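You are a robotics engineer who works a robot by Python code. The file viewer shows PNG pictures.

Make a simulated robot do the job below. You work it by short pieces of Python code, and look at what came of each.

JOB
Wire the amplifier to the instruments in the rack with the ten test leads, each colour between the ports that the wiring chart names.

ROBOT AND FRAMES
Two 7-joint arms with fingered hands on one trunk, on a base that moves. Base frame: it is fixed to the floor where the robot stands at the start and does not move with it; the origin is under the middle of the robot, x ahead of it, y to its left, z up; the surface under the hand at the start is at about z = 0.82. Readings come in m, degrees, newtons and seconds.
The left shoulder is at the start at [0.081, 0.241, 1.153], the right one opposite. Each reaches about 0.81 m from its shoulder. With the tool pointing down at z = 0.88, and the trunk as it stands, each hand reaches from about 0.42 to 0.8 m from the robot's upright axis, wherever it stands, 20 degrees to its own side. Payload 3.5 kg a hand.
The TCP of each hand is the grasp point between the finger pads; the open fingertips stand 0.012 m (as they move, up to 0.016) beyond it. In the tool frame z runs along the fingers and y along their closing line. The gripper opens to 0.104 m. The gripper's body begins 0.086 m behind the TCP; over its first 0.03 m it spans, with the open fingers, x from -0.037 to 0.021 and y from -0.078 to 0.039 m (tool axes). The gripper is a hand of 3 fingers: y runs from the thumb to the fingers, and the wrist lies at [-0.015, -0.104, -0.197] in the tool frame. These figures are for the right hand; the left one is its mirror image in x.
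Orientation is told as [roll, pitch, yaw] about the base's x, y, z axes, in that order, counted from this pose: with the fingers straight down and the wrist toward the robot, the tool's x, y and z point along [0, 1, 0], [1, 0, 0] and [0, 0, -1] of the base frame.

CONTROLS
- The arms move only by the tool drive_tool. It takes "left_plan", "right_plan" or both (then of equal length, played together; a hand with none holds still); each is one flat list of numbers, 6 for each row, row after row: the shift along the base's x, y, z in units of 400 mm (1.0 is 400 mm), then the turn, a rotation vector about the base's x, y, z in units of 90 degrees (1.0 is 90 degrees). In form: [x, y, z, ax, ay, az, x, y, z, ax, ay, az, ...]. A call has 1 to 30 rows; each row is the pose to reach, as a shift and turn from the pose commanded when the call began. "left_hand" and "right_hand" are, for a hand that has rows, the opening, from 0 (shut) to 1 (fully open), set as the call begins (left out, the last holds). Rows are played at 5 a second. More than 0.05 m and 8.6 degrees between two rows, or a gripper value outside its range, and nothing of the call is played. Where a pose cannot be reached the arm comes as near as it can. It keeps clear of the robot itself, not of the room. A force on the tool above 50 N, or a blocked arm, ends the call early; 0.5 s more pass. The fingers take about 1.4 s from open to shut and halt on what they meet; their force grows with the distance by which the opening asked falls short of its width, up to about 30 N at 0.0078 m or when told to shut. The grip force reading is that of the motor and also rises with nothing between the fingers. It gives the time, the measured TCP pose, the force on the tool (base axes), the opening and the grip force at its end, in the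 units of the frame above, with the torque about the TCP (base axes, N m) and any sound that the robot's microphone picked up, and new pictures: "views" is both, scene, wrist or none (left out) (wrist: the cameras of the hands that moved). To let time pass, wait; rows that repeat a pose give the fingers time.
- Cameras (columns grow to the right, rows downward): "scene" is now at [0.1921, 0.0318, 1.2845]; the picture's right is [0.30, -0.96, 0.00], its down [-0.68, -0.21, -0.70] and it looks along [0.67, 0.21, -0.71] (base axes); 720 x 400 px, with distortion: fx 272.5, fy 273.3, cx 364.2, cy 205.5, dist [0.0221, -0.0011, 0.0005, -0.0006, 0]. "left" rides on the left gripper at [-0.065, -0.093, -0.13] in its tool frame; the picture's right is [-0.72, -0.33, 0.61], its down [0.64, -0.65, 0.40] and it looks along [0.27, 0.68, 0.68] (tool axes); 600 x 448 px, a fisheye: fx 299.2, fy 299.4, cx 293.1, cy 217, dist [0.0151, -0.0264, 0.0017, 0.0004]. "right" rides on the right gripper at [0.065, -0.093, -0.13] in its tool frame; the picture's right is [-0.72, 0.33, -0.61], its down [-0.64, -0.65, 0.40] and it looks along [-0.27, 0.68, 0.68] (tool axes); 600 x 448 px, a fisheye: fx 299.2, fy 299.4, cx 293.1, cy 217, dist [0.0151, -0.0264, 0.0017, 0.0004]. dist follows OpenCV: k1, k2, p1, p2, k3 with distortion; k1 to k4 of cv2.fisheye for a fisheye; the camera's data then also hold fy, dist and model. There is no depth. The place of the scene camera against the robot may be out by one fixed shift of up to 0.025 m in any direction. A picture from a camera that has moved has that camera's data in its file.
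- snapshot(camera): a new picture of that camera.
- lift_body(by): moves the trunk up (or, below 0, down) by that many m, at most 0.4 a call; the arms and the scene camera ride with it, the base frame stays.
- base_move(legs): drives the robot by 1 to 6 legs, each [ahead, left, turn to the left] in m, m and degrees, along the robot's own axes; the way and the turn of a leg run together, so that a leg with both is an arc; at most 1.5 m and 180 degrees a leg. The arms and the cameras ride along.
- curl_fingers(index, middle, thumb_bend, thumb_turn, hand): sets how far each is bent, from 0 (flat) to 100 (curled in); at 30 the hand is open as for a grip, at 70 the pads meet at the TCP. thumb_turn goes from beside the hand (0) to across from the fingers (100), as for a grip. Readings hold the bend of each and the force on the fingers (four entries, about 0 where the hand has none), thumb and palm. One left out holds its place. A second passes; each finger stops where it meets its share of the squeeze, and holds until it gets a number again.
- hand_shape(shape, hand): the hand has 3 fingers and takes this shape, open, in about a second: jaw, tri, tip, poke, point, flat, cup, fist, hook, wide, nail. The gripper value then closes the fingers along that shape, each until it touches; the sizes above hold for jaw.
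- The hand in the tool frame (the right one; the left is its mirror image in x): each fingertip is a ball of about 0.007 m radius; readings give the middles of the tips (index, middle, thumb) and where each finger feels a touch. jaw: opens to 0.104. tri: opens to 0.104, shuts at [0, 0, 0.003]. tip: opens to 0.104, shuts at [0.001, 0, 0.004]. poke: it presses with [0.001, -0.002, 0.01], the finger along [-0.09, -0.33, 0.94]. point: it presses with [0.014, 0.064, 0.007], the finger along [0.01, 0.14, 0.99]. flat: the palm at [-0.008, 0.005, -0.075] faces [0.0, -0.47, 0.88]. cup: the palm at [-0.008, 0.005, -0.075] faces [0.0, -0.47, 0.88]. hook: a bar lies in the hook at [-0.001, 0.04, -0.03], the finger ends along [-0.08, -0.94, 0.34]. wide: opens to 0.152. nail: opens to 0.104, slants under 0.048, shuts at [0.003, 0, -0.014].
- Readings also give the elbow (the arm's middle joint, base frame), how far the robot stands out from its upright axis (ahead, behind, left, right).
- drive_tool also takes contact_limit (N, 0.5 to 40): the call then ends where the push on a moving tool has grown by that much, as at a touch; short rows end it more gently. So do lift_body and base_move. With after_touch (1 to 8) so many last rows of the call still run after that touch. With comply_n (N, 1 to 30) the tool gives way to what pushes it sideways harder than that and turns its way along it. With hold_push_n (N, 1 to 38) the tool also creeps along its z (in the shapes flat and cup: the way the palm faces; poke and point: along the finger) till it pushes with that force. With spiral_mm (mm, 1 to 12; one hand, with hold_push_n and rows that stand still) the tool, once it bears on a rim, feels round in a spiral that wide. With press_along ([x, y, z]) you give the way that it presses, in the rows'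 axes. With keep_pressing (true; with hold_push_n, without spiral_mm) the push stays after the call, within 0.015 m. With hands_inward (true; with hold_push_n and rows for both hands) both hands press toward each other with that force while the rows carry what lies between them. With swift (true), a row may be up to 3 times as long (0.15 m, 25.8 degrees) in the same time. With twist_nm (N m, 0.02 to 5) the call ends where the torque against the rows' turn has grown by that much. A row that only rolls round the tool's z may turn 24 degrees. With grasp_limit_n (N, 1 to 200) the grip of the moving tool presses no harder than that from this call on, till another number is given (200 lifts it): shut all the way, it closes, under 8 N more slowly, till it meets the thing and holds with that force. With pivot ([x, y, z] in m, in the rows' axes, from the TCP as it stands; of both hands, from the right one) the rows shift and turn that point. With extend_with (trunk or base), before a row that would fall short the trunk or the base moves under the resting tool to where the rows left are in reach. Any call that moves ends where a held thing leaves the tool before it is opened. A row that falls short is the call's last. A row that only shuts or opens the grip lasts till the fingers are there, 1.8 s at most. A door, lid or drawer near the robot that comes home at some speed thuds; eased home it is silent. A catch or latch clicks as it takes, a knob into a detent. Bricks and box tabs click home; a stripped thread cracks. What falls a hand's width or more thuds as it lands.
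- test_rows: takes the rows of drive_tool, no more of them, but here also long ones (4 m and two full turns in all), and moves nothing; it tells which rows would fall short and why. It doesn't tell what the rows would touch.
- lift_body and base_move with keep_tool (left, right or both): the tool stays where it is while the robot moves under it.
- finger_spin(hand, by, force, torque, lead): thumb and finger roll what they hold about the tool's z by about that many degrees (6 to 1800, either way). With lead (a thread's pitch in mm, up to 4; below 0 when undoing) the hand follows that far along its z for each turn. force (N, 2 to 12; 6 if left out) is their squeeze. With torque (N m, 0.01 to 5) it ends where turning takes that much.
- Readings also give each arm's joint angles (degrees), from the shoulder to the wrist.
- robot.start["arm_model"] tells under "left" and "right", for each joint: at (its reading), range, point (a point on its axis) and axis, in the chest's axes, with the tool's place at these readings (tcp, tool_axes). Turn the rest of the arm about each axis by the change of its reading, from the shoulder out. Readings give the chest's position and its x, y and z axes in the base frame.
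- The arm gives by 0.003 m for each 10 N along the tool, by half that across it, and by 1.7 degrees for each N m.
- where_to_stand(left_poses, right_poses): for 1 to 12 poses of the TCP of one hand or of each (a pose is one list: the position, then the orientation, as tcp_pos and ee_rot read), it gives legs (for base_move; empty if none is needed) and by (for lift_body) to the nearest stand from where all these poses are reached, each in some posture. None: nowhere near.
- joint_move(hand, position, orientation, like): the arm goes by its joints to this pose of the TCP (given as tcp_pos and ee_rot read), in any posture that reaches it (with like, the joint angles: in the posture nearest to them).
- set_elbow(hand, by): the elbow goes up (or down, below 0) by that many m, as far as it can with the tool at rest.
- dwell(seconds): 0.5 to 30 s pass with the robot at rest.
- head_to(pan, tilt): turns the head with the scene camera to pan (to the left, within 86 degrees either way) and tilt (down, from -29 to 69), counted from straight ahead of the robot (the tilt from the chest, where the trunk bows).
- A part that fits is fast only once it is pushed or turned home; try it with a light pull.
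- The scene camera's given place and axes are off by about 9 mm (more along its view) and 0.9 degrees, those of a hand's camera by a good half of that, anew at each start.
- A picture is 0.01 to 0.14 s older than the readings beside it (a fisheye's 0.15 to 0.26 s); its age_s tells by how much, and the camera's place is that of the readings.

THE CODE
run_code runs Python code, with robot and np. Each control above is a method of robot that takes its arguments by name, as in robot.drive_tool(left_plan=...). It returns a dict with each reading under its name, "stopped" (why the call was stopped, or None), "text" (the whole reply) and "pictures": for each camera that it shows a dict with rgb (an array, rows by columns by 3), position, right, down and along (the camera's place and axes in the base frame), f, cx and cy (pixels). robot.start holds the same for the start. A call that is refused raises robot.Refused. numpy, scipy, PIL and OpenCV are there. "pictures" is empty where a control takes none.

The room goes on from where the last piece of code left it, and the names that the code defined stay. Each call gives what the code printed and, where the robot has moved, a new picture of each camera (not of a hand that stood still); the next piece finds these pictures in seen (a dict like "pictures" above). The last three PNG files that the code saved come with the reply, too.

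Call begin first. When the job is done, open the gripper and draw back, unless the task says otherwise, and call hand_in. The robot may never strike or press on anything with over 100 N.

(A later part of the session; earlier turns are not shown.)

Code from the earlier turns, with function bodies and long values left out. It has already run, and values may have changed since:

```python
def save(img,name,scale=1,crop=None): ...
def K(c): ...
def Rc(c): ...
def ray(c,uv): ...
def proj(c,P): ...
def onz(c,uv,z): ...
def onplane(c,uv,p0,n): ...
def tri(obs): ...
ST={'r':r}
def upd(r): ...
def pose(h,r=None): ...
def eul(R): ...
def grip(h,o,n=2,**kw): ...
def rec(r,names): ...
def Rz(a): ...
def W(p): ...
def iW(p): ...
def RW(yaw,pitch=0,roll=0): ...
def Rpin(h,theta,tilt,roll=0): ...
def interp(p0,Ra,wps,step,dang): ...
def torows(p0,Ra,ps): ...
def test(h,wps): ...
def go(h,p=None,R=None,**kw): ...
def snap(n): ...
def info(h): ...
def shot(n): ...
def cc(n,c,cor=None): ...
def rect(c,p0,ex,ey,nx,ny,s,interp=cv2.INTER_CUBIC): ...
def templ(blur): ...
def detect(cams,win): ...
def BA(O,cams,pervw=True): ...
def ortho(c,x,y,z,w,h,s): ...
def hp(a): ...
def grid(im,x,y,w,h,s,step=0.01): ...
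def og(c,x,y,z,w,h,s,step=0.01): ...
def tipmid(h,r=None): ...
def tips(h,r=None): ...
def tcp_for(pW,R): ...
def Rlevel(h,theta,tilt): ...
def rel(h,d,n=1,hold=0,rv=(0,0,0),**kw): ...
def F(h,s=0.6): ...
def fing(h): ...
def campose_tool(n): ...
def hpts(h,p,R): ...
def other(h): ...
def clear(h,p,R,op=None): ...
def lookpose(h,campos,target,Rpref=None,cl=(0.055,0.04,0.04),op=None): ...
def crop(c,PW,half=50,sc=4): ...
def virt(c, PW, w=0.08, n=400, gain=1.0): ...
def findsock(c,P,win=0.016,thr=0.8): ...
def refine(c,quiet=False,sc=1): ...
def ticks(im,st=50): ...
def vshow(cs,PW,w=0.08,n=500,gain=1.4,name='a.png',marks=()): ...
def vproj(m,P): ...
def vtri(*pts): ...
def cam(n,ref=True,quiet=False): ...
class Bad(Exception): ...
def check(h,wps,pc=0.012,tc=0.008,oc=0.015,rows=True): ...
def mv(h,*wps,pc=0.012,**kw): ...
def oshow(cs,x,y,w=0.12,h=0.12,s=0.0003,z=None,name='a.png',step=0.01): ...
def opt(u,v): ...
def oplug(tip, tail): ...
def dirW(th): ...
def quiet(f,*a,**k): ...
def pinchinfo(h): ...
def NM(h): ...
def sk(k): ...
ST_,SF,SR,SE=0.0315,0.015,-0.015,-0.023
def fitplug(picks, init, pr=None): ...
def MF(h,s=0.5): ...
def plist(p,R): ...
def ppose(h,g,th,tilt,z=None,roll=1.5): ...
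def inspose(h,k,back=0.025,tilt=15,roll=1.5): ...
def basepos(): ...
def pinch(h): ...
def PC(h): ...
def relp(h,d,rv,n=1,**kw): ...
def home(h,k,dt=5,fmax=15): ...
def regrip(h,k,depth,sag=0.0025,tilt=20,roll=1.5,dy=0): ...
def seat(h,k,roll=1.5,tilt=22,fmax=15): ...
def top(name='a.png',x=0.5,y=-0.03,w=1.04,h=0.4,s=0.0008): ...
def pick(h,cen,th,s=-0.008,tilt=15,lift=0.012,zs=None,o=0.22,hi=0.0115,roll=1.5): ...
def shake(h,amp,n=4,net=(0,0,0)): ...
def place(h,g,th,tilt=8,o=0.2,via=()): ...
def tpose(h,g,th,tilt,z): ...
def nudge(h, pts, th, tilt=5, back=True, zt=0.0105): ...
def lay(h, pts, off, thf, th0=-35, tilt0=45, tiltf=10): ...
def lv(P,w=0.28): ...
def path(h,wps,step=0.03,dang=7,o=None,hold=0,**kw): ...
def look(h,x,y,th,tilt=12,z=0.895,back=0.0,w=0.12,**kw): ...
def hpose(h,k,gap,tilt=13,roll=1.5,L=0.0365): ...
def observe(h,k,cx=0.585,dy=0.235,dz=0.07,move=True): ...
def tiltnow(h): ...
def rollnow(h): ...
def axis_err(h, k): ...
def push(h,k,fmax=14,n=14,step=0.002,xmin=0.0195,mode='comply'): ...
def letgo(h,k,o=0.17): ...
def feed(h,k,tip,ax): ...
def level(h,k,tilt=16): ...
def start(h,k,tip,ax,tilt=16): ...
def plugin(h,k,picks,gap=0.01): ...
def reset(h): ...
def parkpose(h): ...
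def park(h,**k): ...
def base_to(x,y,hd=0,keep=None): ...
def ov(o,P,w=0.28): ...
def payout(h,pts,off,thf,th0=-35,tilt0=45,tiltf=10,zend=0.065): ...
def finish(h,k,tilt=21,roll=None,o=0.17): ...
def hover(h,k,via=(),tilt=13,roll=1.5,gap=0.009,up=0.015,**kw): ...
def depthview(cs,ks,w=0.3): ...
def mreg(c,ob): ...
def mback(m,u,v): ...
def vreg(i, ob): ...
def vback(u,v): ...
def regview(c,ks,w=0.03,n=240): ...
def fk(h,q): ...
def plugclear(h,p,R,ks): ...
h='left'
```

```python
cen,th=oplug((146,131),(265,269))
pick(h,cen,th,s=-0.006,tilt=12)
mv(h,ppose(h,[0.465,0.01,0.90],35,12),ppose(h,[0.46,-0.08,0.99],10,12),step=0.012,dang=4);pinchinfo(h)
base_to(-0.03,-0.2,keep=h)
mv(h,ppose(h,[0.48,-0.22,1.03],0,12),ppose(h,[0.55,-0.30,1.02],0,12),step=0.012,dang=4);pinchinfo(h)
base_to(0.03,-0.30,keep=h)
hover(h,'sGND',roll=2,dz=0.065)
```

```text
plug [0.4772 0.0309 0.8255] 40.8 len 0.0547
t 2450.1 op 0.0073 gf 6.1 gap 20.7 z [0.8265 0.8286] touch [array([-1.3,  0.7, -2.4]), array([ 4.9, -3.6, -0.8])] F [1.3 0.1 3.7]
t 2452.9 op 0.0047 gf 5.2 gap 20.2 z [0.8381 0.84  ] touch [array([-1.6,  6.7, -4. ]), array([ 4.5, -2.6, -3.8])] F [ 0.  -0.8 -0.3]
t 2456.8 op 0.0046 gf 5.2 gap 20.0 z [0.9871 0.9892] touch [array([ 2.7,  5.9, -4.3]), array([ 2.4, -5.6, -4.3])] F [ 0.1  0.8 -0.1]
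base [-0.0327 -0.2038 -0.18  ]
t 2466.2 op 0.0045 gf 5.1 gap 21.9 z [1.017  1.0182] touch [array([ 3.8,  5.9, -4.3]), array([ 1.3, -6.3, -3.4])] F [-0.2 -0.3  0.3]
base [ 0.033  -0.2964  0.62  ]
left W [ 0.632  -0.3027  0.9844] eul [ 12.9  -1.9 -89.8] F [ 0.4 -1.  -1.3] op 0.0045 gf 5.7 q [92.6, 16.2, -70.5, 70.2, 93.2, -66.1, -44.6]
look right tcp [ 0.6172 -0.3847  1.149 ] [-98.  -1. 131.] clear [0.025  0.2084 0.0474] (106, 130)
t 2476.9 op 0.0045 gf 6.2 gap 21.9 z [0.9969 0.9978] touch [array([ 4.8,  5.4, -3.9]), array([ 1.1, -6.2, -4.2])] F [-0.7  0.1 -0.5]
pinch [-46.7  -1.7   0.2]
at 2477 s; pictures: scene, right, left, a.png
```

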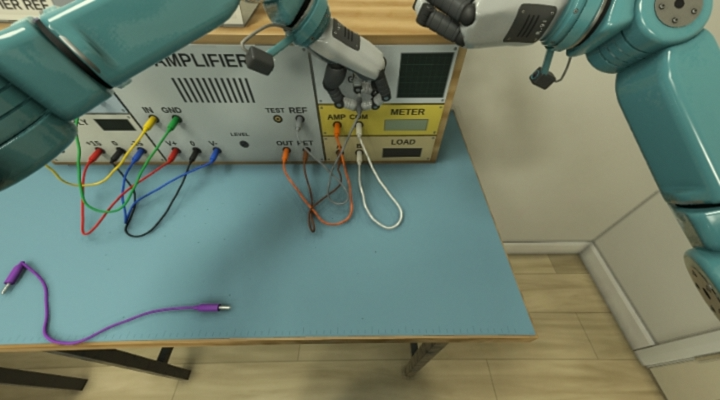

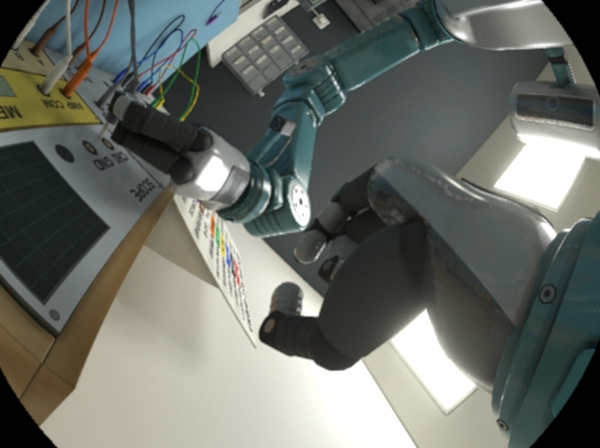

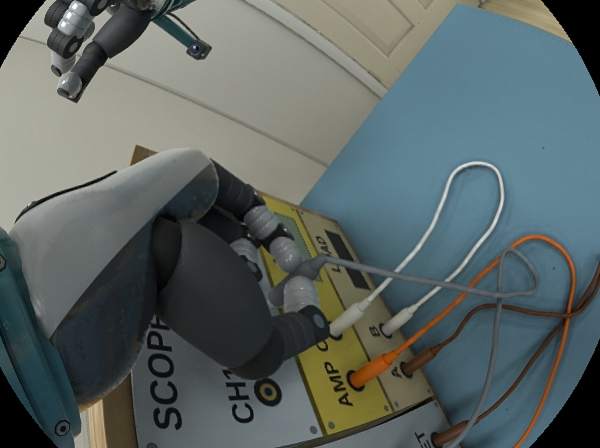

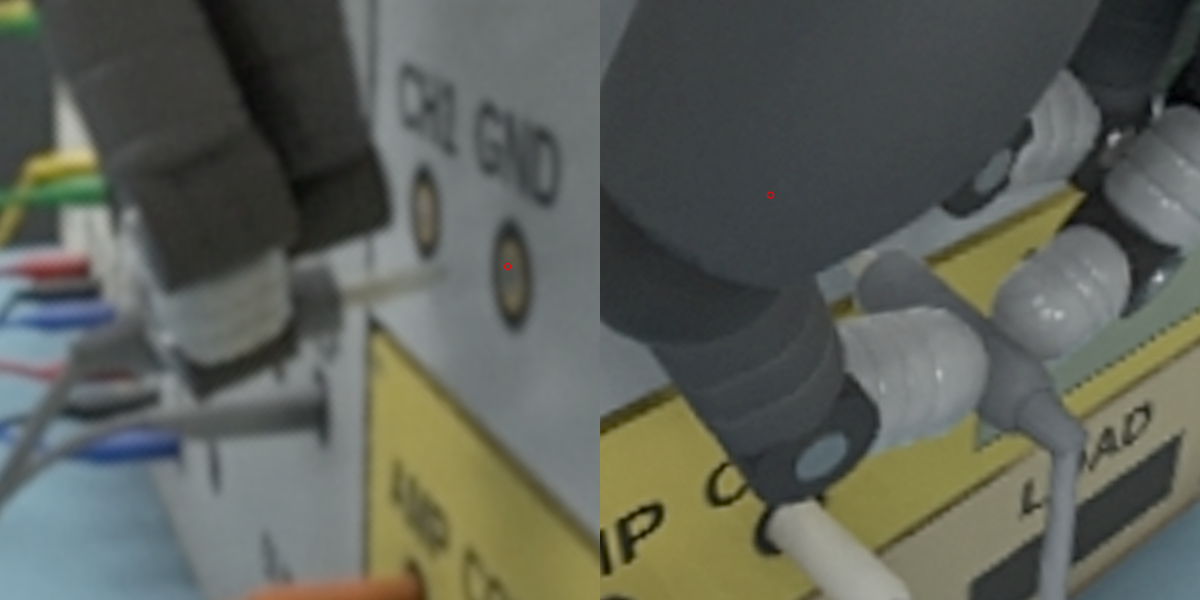

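```python
vreg(0,[('sGND',513,275),('CH1',427,213)])
plugin(h,'sGND',[(445,276,ST_),(337,298,SF),(72,360,SE),(1074,443,SE),(881,277,SF),(860,263,None)],0.010)
```

```text
mreg [ 0.4  0.6 -0.2  0.9  5.6  1. ] [-0.04  0.03  0.05 -0.03]
tip [ 0.6621 -0.2995  0.9981] yaw 1.2 pitch 9.0 res [ 0.1 -0.1 -0.   0.2  0.1 -0.1 -0.1  0.  -0.1 -0.2  0.2]
offset mm [10.3 -0.1 -0.9]
contact depth 4.1 [-1.6  0.4 -0. ] L 36.0
level [-0.9 -3.4] [-0.9  0.3 -0.1] [-32.3  -1.5   3.8]
x-31.2 e0.4,-1.1 F-3.0,-0.4,-0.4 T0.04 | x-29.7 e-0.3,-2.0 F-3.2,0.1,-0.6 T0.04 | x-27.9 e-0.2,-0.7 F-2.8,-0.9,-1.2 T0.04 | x-26.7 e-0.7,-1.0 F-3.6,-0.3,-1.2 T0.05 | x-27.4 e-0.5,-0.2 F-5.5,-0.9,-1.8 T0.01 | x-25.9 e-0.2,0.1 F-7.5,-0.7,-1.8 T0.08 | x-24.5 e0.5,0.2 F-8.4,-0.2,-1.7 T0.06 | 
t 2494.5 op 0.0027 gf 30.4 gap 20.9 z [1.0014 1.0011] touch [array([ 4.3,  5.1, -2.8]), array([ 2. , -5.6, -3.7])] F [-8.9 -0.5 -1.9]
depth 10.5 roll 2.1
x-38.3 e1.9,-3.5 F-11.6,1.9,-0.2 T0.18 | x-36.5 e1.2,-3.0 F-8.2,1.2,-0.2 T0.10 | x-35.6 e1.3,-2.1 F-10.0,1.4,0.3 T0.11 | x-35.4 e1.5,-2.1 F-14.4,1.4,-0.2 T0.18 | x-35.3 e1.8,-2.1 F-19.1,1.1,-0.4 T0.20 | 
t 2508.0 op 0.0001 gf 30.2 gap 7.7 z [0.9987 1.0011] touch [None, None] F [-19.9   1.   -0.8]
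at 2513 s; pictures: scene, left, a.png
```

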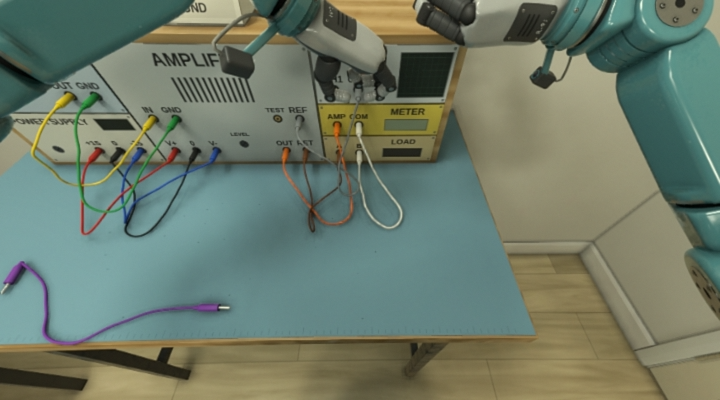

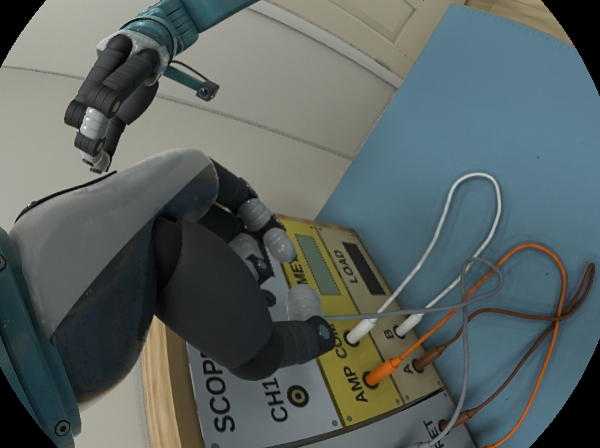

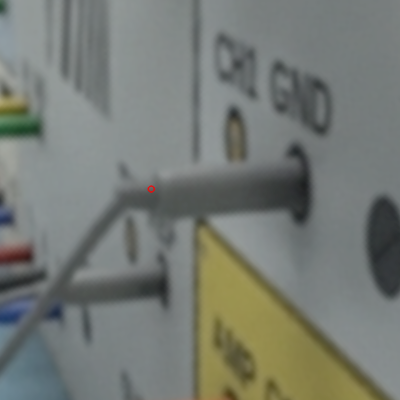

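```python
park('right');rel('left',[-0.04,0,0.03],n=2)
base_to(-0.13,-0.05);park('left')
h='right'
mv(h,ppose(h,[0.40,-0.15,0.99],-45,14))
c=look(h,0.357,-0.072,-90,z=0.90,w=0.12,tilt=12);info(h)
```

```text
base [-0.1306 -0.0469  0.22  ]
right W [ 0.359  -0.0776  0.8882] eul [-12.   -1.2   0. ] F [ 0.6  0.1 -0.4] op 0.0179 gf 0.0 q [83.0, 12.7, -85.2, 107.8, 34.9, -106.3, 81.7]
at 2528 s; pictures: scene, right, left, a.png
```

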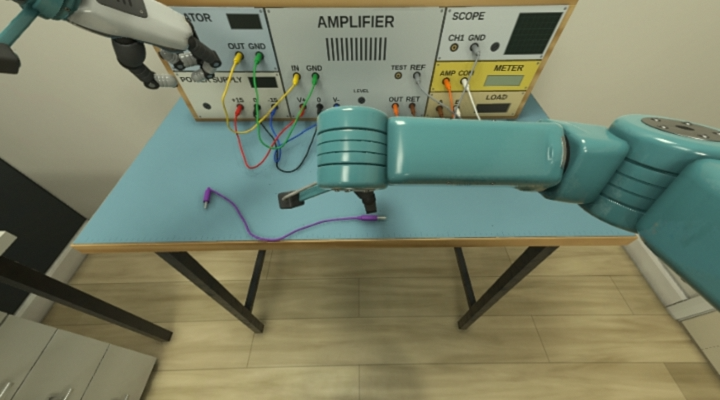

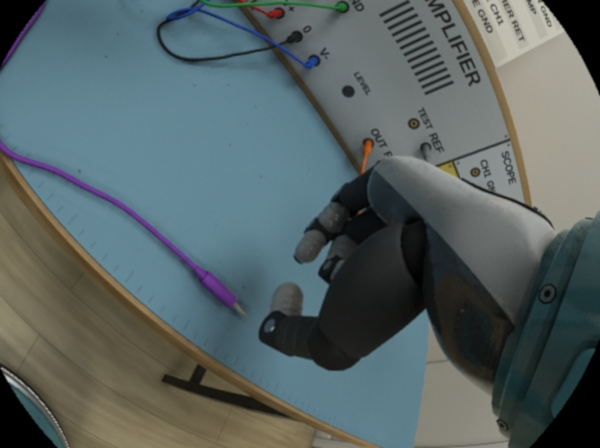

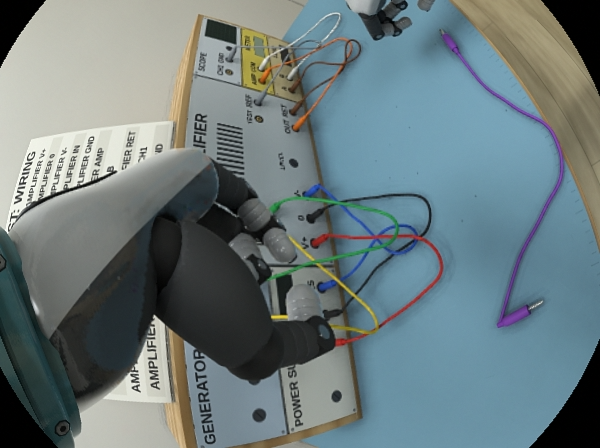

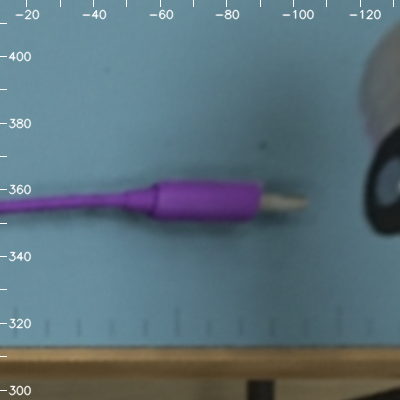

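```python
cen,th=oplug((309,202),(125,199))
pick(h,cen,th,s=-0.006,tilt=12)
mv(h,ppose(h,[0.40,-0.08,0.855],-80,12),ppose(h,[0.44,-0.12,0.86],-70,12),ppose(h,[0.435,-0.16,0.86],-65,12),step=0.008,dang=3);pinchinfo(h)
base_to(-0.11,-0.12,keep=h)
mv(h,ppose(h,[0.42,-0.22,0.86],-60,12),ppose(h,[0.415,-0.28,0.855],-50,12),step=0.008,dang=3);pinchinfo(h)
c=top(x=0.47,y=-0.08,w=0.75,h=0.35,s=0.0006)
```

```text
plug [ 0.3568 -0.0738  0.8255] -90.9 len 0.0552
t 2535.2 op 0.0072 gf 6.3 gap 21.3 z [0.8268 0.8283] touch [array([-2.5,  0.2, -3.7]), array([ 6.2, -0.4, -0.2])] F [ 1.8 -1.4  3.1]
t 2538.2 op 0.0049 gf 5.6 gap 21.9 z [0.8377 0.8396] touch [array([-5.7, -3.8, -3.2]), array([ 5.8, -5.3, -4.1])] F [ 0.3 -0.9 -0.7]
t 2542.7 op 0.0045 gf 5.3 gap 21.9 z [0.8583 0.8603] touch [array([-4.3, -6.4, -3.4]), array([ 6.3,  0.4, -3.6])] F [ 0.6 -0.7 -0.5]
base [-0.1109 -0.1242 -0.08  ]
t 2548.5 op 0.0042 gf 5.7 gap 21.9 z [0.8528 0.8548] touch [array([-3. , -7.5, -2.9]), array([ 6.3,  1.7, -3.8])] F [-0.1  0.   0.1]
at 2549 s; pictures: scene, right, left, a.png
```

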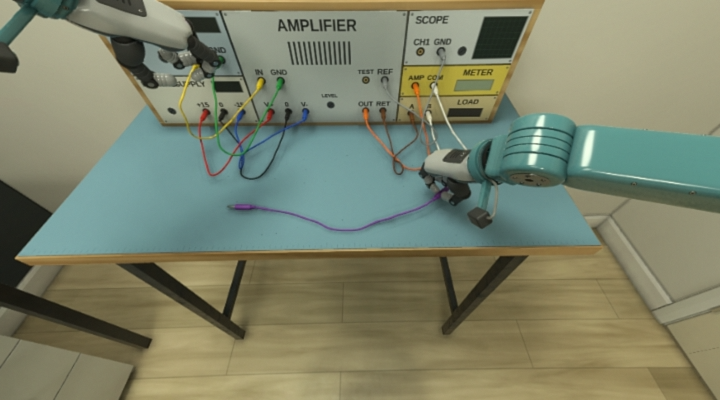

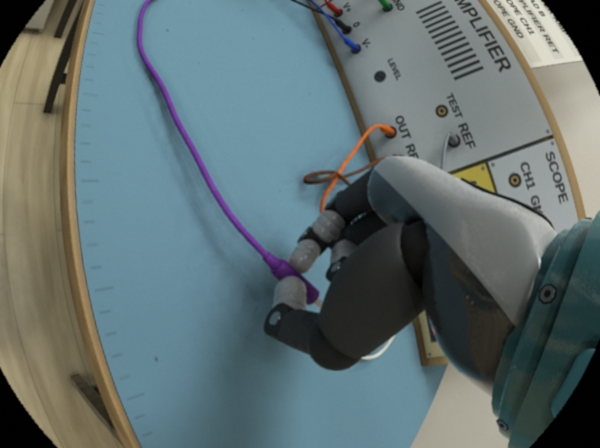

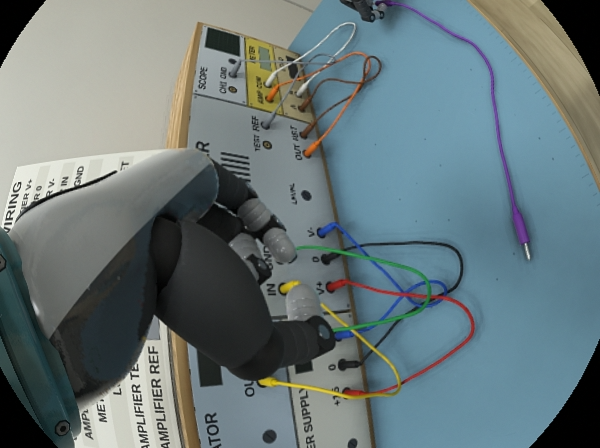

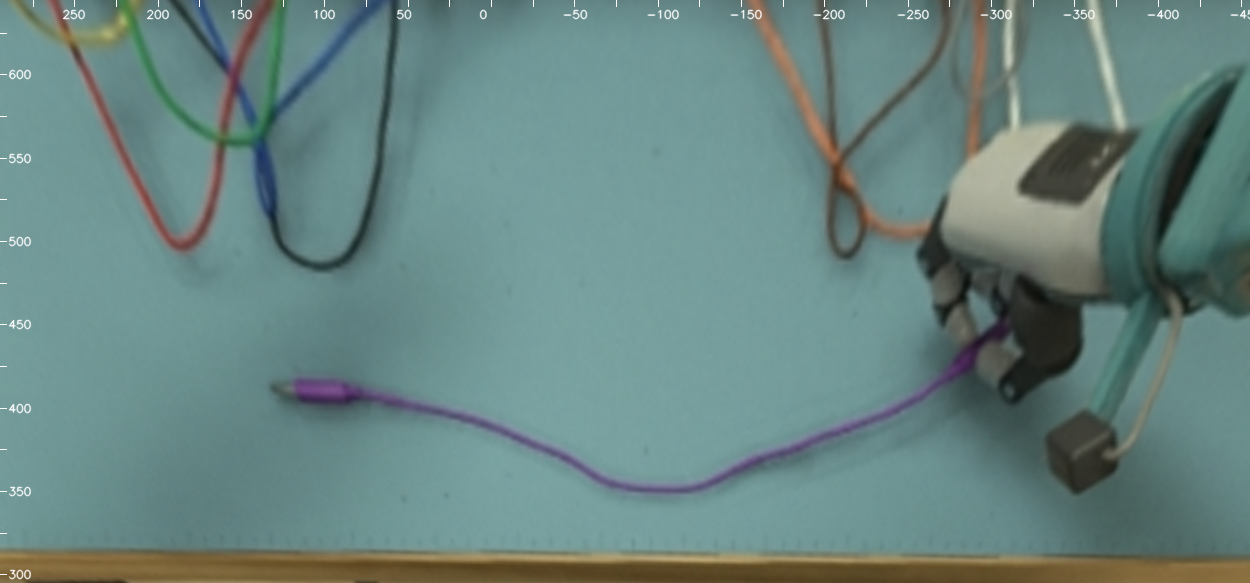

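```python
place(h,[0.415,-0.275],-22,tilt=10)
rel(h,[-0.01,0,0.05],n=2);park('right')
base_to(-0.10,0.0)
h='left'
mv(h,ppose(h,[0.41,0.14,0.99],55,14))
c=look(h,0.411,0.097,88,z=0.90,w=0.12,tilt=12);info(h)
```

```text
t 2554.0 op 0.0048 gf 6.8 gap 20.1 z [0.8294 0.83  ] touch [array([ 1.3, -7.1, -4.3]), array([ 3. ,  3.5, -3.4])] F [0.  0.1 1. ]
base [-0.1001  0.0026 -0.18  ]
left W [0.41   0.1028 0.8873] eul [12.  -1.7 -2.1] F [ 0.6 -0.2  0. ] op 0.0187 gf 0.0 q [81.4, 26.9, -82.1, 114.5, 33.8, -100.2, 73.8]
at 2565 s; pictures: scene, right, left, a.png
```

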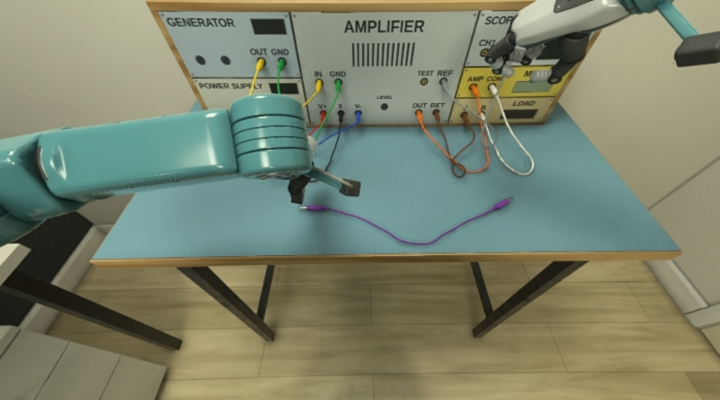

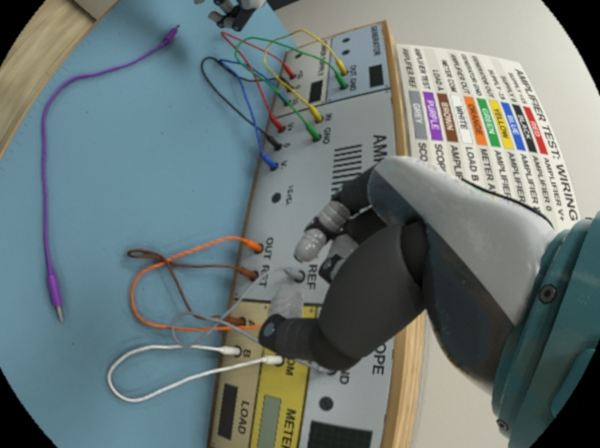

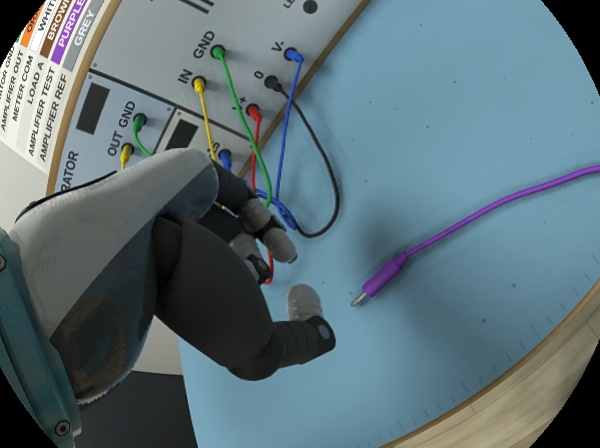

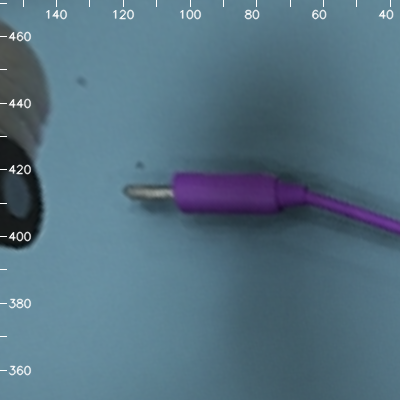

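```python
cen,th=oplug((122,191),(307,196))
pick(h,cen,th,s=-0.006,tilt=12)
mv(h,ppose(h,[0.43,0.06,0.875],65,12),ppose(h,[0.47,-0.03,0.93],30,12),ppose(h,[0.50,-0.09,0.965],8,12),step=0.012,dang=4);pinchinfo(h)
base_to(0.03,-0.15,keep=h)
S=sk('TEST')
for dz in(0.08,0.1):
    p,Rl=lookpose('right',[0.585,S[1]-0.235,S[2]+dz],S-[0.02,0,0],cl=(0.035,0.04,0.05),op=hpose('left','TEST',0.009,13,8))
    print(plugclear('right',p,Rl,['sGND','COM']))
print(plugclear('right',*pose('right'),['sGND']))
```

```text
plug [0.4127 0.089  0.8255] 88.5 len 0.0555
t 2571.9 op 0.0066 gf 6.4 gap 20.0 z [0.8278 0.8287] touch [array([-2.6,  0.6, -3.4]), array([ 4. , -0.2, -1.7])] F [0.5 0.4 2.6]
t 2574.8 op 0.0056 gf 5.5 gap 19.3 z [0.8383 0.8389] touch [array([-4.1,  2.1, -1.7]), array([ 5.8, -0. , -2.1])] F [-0.4 -0.1  0.5]
t 2580.0 op 0.0052 gf 5.1 gap 19.3 z [0.9663 0.9666] touch [array([ 2.3,  4.4, -3.8]), array([ 0.9, -4.5, -1.9])] F [0.5 0.1 0.1]
base [ 0.0262 -0.1467 -0.08  ]
look right tcp [ 0.6188 -0.2259  1.0972] [-95.   1. 131.] clear [0.0234 0.1658 0.0548] (106, 130)
{'sGND': 0.058, 'COM': 0.095}
look right tcp [ 0.6207 -0.221   1.1057] [-92.   3. 132.] clear [0.0214 0.1865 0.0569] (106, 130)
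{'sGND': 0.065, 'COM': 0.11}
{'sGND': 0.068}
at 2586 s; pictures: scene, right, left
```

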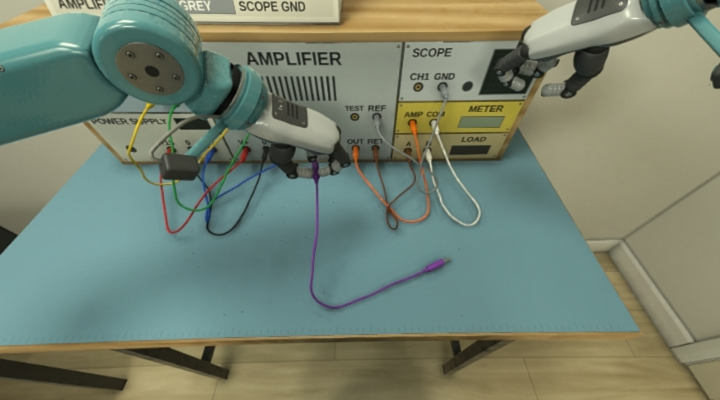

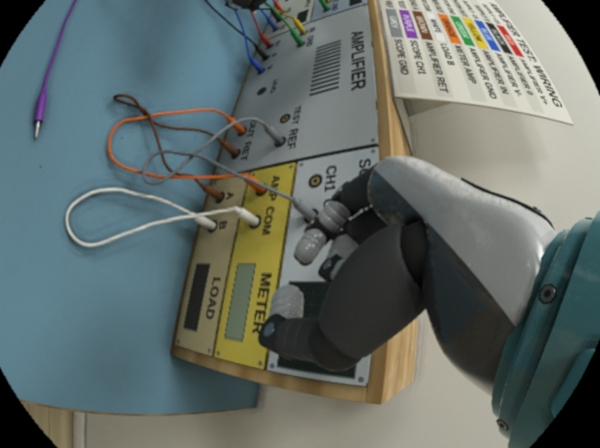

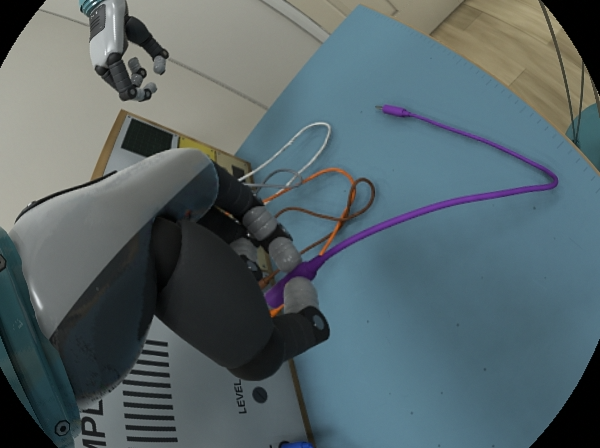

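```python
hover(h,'TEST',via=[ppose(h,[0.56,-0.14,0.965],0,12)],roll=8,dz=0.09)
```

```text
left W [ 0.6279 -0.1474  0.9279] eul [ 13.   -8.1 -89.9] F [-0.5 -0.1 -1. ] op 0.0052 gf 5.4 q [84.9, 20.8, -71.2, 73.3, 95.2, -56.9, -49.9]
look right tcp [ 0.6198 -0.2233  1.1015] [-94.   2. 131.] clear [0.0223 0.1762 0.0562] (106, 130)
t 2596.2 op 0.0061 gf 5.3 gap 19.3 z [0.942  0.9402] touch [array([ 3.5,  4. , -3.9]), array([ 0.8, -5.3, -1.2])] F [ 0.5 -0.8  0.4]
pinch [-50.    0.9   1.8]
at 2596 s; pictures: scene, right, left, a.png
```

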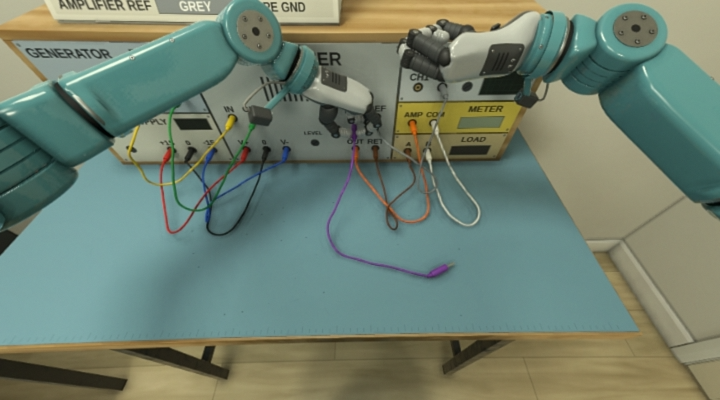

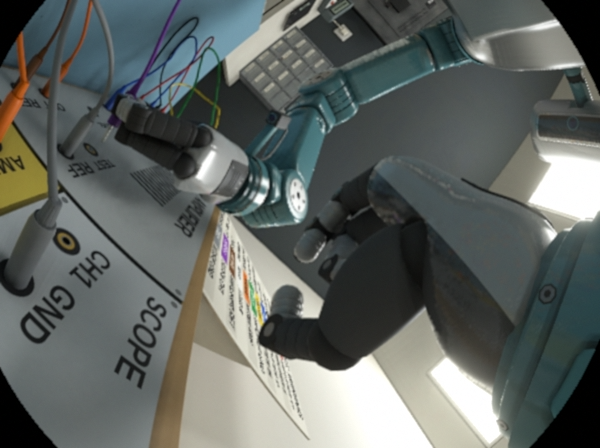

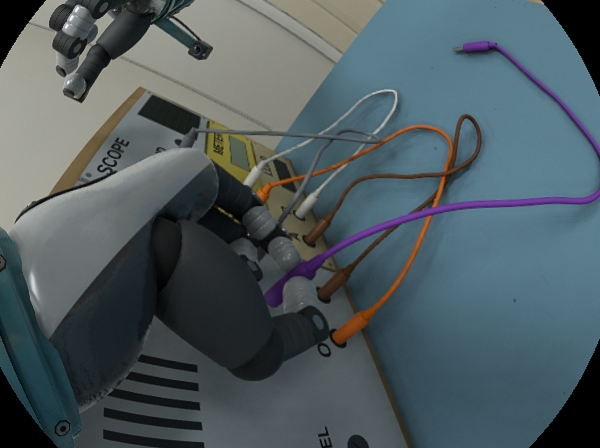

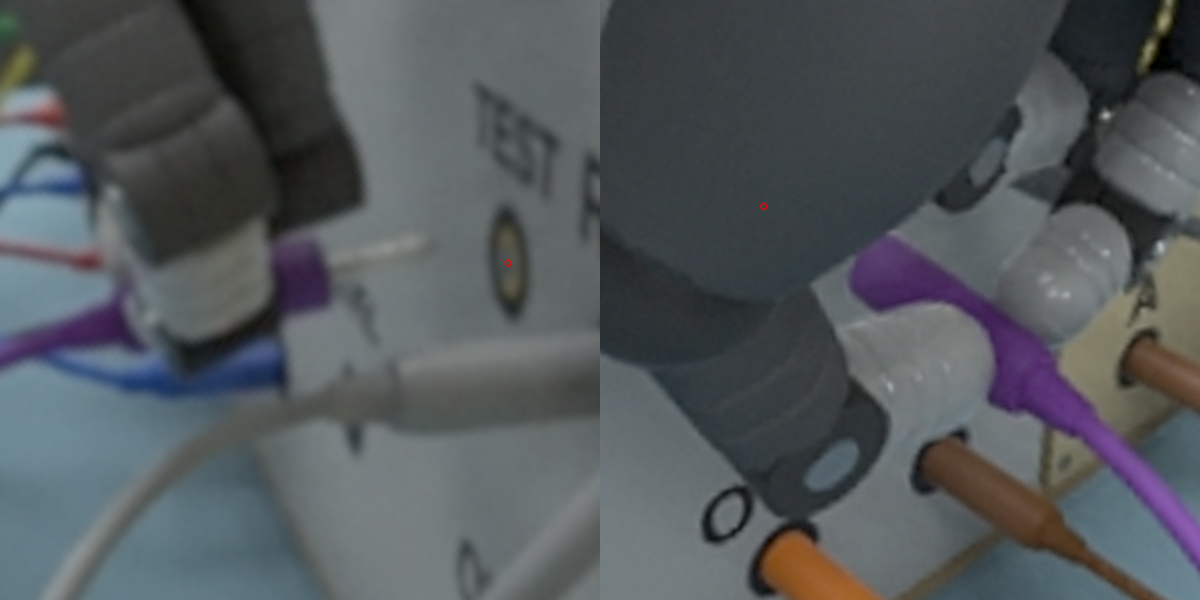

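```python
plugin(h,'TEST',[(435,244,ST_),(327,268,SF),(55,335,SE),(1086,423,SE),(868,263,SF)],0.012)
```

```text
tip [ 0.6612 -0.1438  0.9429] yaw 1.0 pitch 9.0 res [-0.  -0.2 -0.2  0.1  0.4 -0.   0.2  0.  -0.5 -0. ]
offset mm [10.8 -1.3 -3.7]
contact depth 3.8 [-2.5 -0.7 -0.1] L 38.9
level [-2.  -6.9] [-1.3 -0.6 -0.5] [-34.5   1.7   4.2]
x-33.2 e0.4,-1.6 F-1.5,-1.5,-1.3 T0.05 | x-30.9 e0.9,0.3 F-3.0,-1.1,-1.7 T0.04 | x-28.8 e0.7,-0.2 F-3.0,-0.8,-1.6 T0.01 | x-27.4 e0.4,-0.5 F-2.8,-0.7,-1.0 T0.06 | 
t 2612.9 op 0.0022 gf 29.7 gap 20.4 z [0.9445 0.9421] touch [array([ 3. ,  4.1, -4.5]), array([ 2.1, -5.7, -4.2])] F [-2.6 -0.  -0.8]
depth 10.5 roll 7.9
x-35.0 e0.1,-4.3 F-5.3,-1.0,0.1 T0.06 | x-35.0 e-0.6,-2.8 F-6.6,-1.3,-0.3 T0.03 | x-34.6 e-1.8,-1.9 F-10.2,-0.0,0.0 T0.07 | x-34.3 e-1.4,-3.4 F-12.1,-0.6,0.0 T0.08 | x-32.6 e-3.6,-2.6 F-14.8,0.4,-0.4 T0.11 | x-31.8 e-2.7,-1.6 F-18.1,1.7,-0.1 T0.12 | 
t 2626.5 op 0.0028 gf 29.8 gap 18.4 z [0.9424 0.9408] touch [array([ 4.3,  3.6, -2.7]), array([ 2.2, -5.8, -2.6])] F [-18.6   1.1   0.8]
at 2632 s; pictures: scene, left, a.png
```

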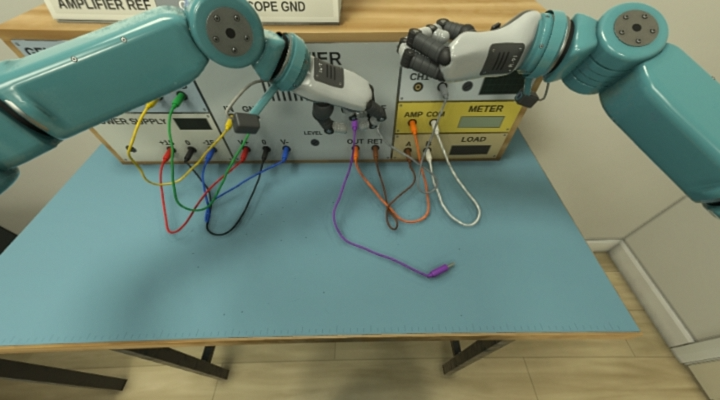

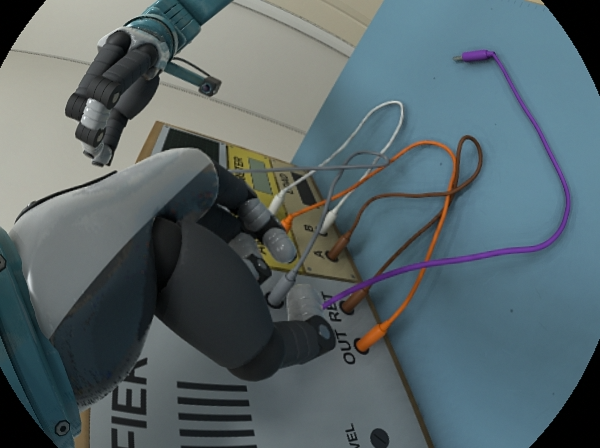

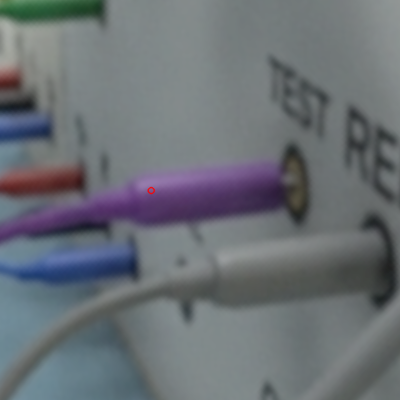

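```python
def repress(h,k,depth=0.011,tilt=21,roll=8,o=0.17,fmax=19,dy=0.0,dz=-0.001):
    S=sk(k);R=Rpin(h,0,tilt,roll);g=S+[depth-0.0465,dy,dz];p=W(g)-R@(NM(h)+[0,-0.001,0.003])
    grip(h,o,n=1)
    mv(h,(p-R[:,2]*0.025,R),pc=0,step=0.008)
    r=go(h,p,R,step=0.003,contact_limit=3);print('stopped',r['stopped'],np.round(axis_err(h,k)*1000,1))
    ST['f0']=MF(h);grip(h,0,n=6,grasp_limit_n=30);pinchinfo(h);f0=ST['f0']
    for i in range(12):
        e=axis_err(h,k)-[0,-0.002];lat=np.clip(-0.5*e,-0.001,0.001)*(abs(e)>0.0008)
        rel(h,[0.0018,lat[0],lat[1]]);f=MF(h)-f0;r=ST['r'];tq=np.linalg.norm(r[h+'_ft_torque']);pn=pinch(h)-S
        print('x%.1f e%.1f,%.1f F%.1f,%.1f,%.1f T%.2f'%(pn[0]*1000,*(axis_err(h,k)*1000),*f,tq),end=' | ')
        if f[0]<-fmax or tq>0.3 or r['stopped'] or pn[0]>-0.0225: break
    print();pinchinfo(h)
repress(h,'TEST');letgo(h,'TEST')
```

```text
stopped None [ 0.  -1.2]
t 2639.0 op 0.0003 gf 30.1 gap 7.7 z [0.9409 0.9421] touch [None, None] F [-5.5  1.9 -0.3]
x-39.0 e-1.9,-3.1 F-8.8,2.4,-0.1 T0.06 | x-38.9 e-1.6,-3.0 F-10.9,0.8,-0.3 T0.13 | x-35.2 e0.2,-2.6 F-7.7,-0.3,-0.0 T0.08 | x-34.8 e0.1,-2.7 F-10.4,-0.3,-0.1 T0.11 | x-34.7 e-0.2,-2.9 F-15.6,0.4,0.1 T0.17 | x-34.7 e-0.3,-2.8 F-18.6,1.0,0.1 T0.17 | x-34.6 e-0.8,-3.1 F-23.2,2.5,0.1 T0.22 | 
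t 2645.7 op 0.0003 gf 29.8 gap 7.6 z [0.9406 0.9405] touch [None, None] F [-24.9   2.3   0.2]
at 2651 s; pictures: scene, a.png
```

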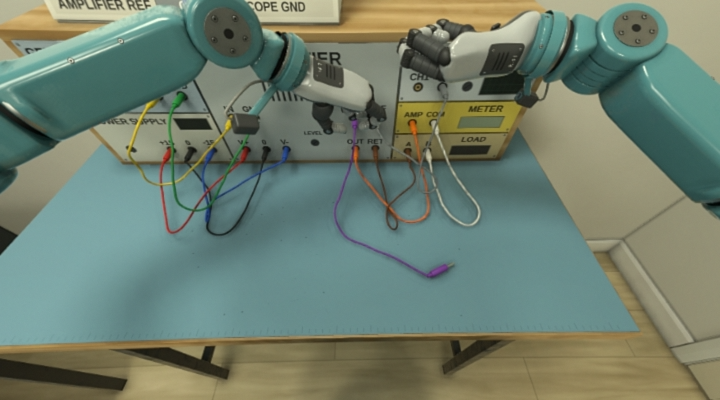

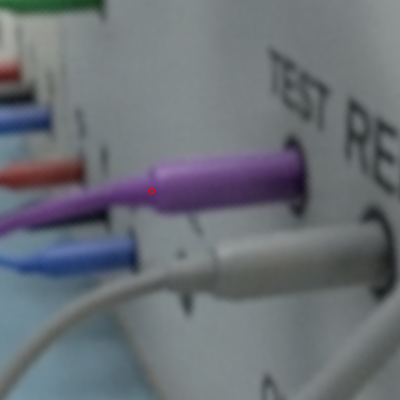

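```python
rel('right',[-0.04,0,0.03],n=2);park('right');rel(h,[-0.04,0,0.04],n=3)
base_to(-0.08,-0.19)
mv(h,ppose(h,[0.42,-0.22,0.99],-30,14))
c=look(h,0.408,-0.28,-50,z=0.90,w=0.12,tilt=12);info(h)
```

```text
base [-0.0749 -0.1891  0.32  ]
left W [ 0.4132 -0.284   0.887 ] eul [  12.    -1.3 -140.3] F [ 0.3 -0.5  0.5] op 0.0198 gf 0.1 q [85.0, -0.5, -75.3, 57.3, 106.9, -80.4, -91.0]
at 2662 s; pictures: scene, right, left, a.png
```

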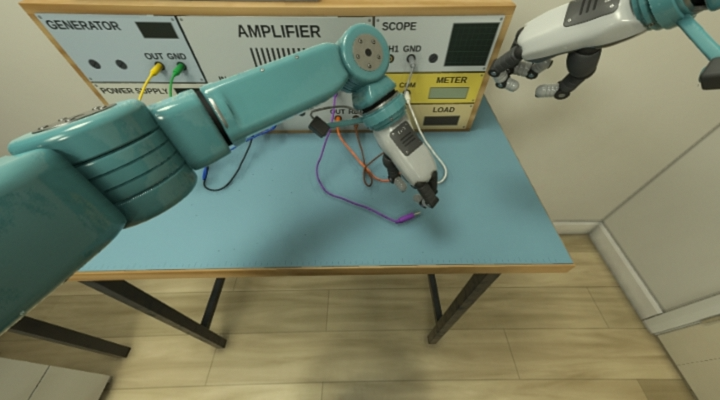

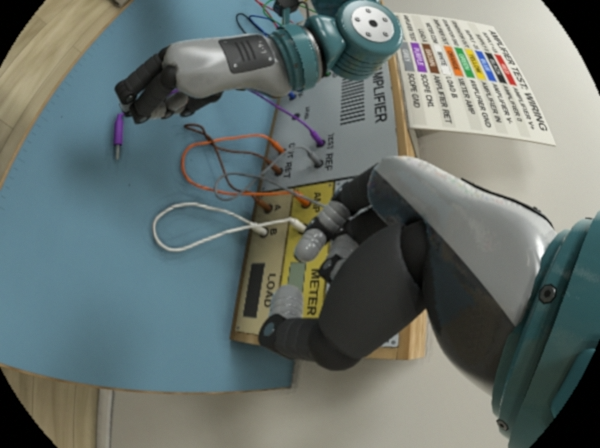

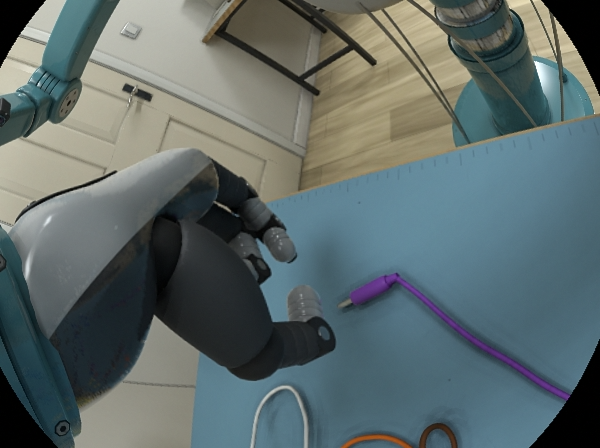

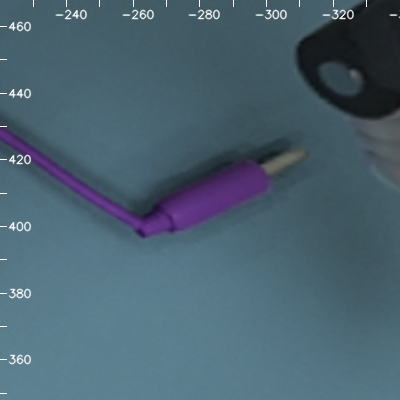

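```python
cen,th=oplug((309,153),(139,228))
wps=[ppose(h,cen,th,12,0.88),ppose(h,cen,th,12,0.835)]
ok=check(h,wps);print(ok)
if ok:
    mv(h,wps[0]);info(h)
    pick(h,cen,th,s=-0.006,tilt=12)
```

```text
plug [ 0.4093 -0.2841  0.8255] -66.2 len 0.0557
True
left W [ 0.4077 -0.2917  0.8663] eul [  11.9   -1.8 -155.7] F [ 0.   0.1 -0.7] op 0.0198 gf 0.0 q [87.2, -12.2, -80.7, 34.4, 113.1, -90.3, -114.7]
t 2669.7 op 0.0081 gf 5.9 gap 21.1 z [0.8265 0.8276] touch [array([ 2.1,  0.3, -4. ]), array([-5.6, -2.8, -0.8])] F [-0.2 -1.2  1.9]
t 2672.9 op 0.0055 gf 5.3 gap 20.6 z [0.8395 0.839 ] touch [array([ 5.1,  0.5, -3.8]), array([-5. , -2.9, -1. ])] F [ 0.7  0.5 -0.2]
at 2673 s; pictures: scene, left
```

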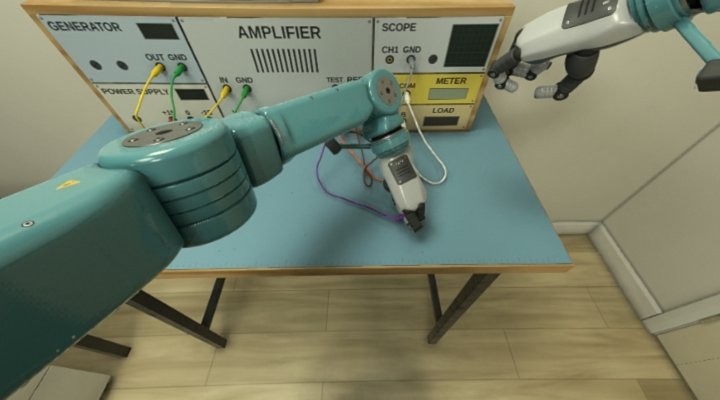

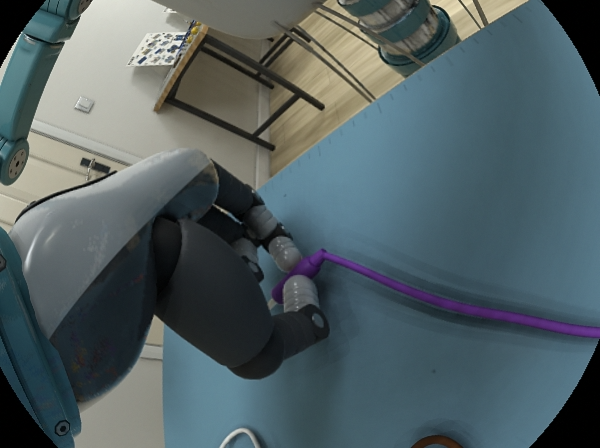

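```python
mv(h,ppose(h,[0.41,-0.265,0.89],-50,12),ppose(h,[0.43,-0.24,0.98],-15,12),ppose(h,[0.49,-0.24,1.025],0,12),step=0.012,dang=4);pinchinfo(h)
base_to(0.03,-0.26,keep=h)
hover(h,'CH1',via=[ppose(h,[0.56,-0.253,1.025],0,12)],roll=8,dz=0.078)
```

```text
t 2678.1 op 0.0048 gf 5.5 gap 19.6 z [1.0229 1.0226] touch [array([ 1.5,  4.3, -4.2]), array([ 0.1, -5.6,  0.1])] F [-0.1  1.3  0. ]
base [ 0.0289 -0.2628 -0.18  ]
left W [ 0.632  -0.2627  0.9854] eul [ 12.9  -8.  -89.9] F [-0.1  0.7  0. ] op 0.0042 gf 5.1 q [95.9, 21.4, -78.5, 71.8, 105.4, -56.7, -49.0]
look right tcp [ 0.6187 -0.3388  1.1545] [-96.   1. 131.] clear [0.0235 0.2219 0.0537] (106, 130)
t 2689.7 op 0.0042 gf 5.8 gap 19.2 z [0.9995 0.997 ] touch [array([ 4.1,  3.6, -5.9]), array([ 2.2, -5.4, -0.8])] F [-0.1 -0.1  0. ]
pinch [-46.7  -2.3   1.1]
at 2690 s; pictures: scene, right, left, a.png
```

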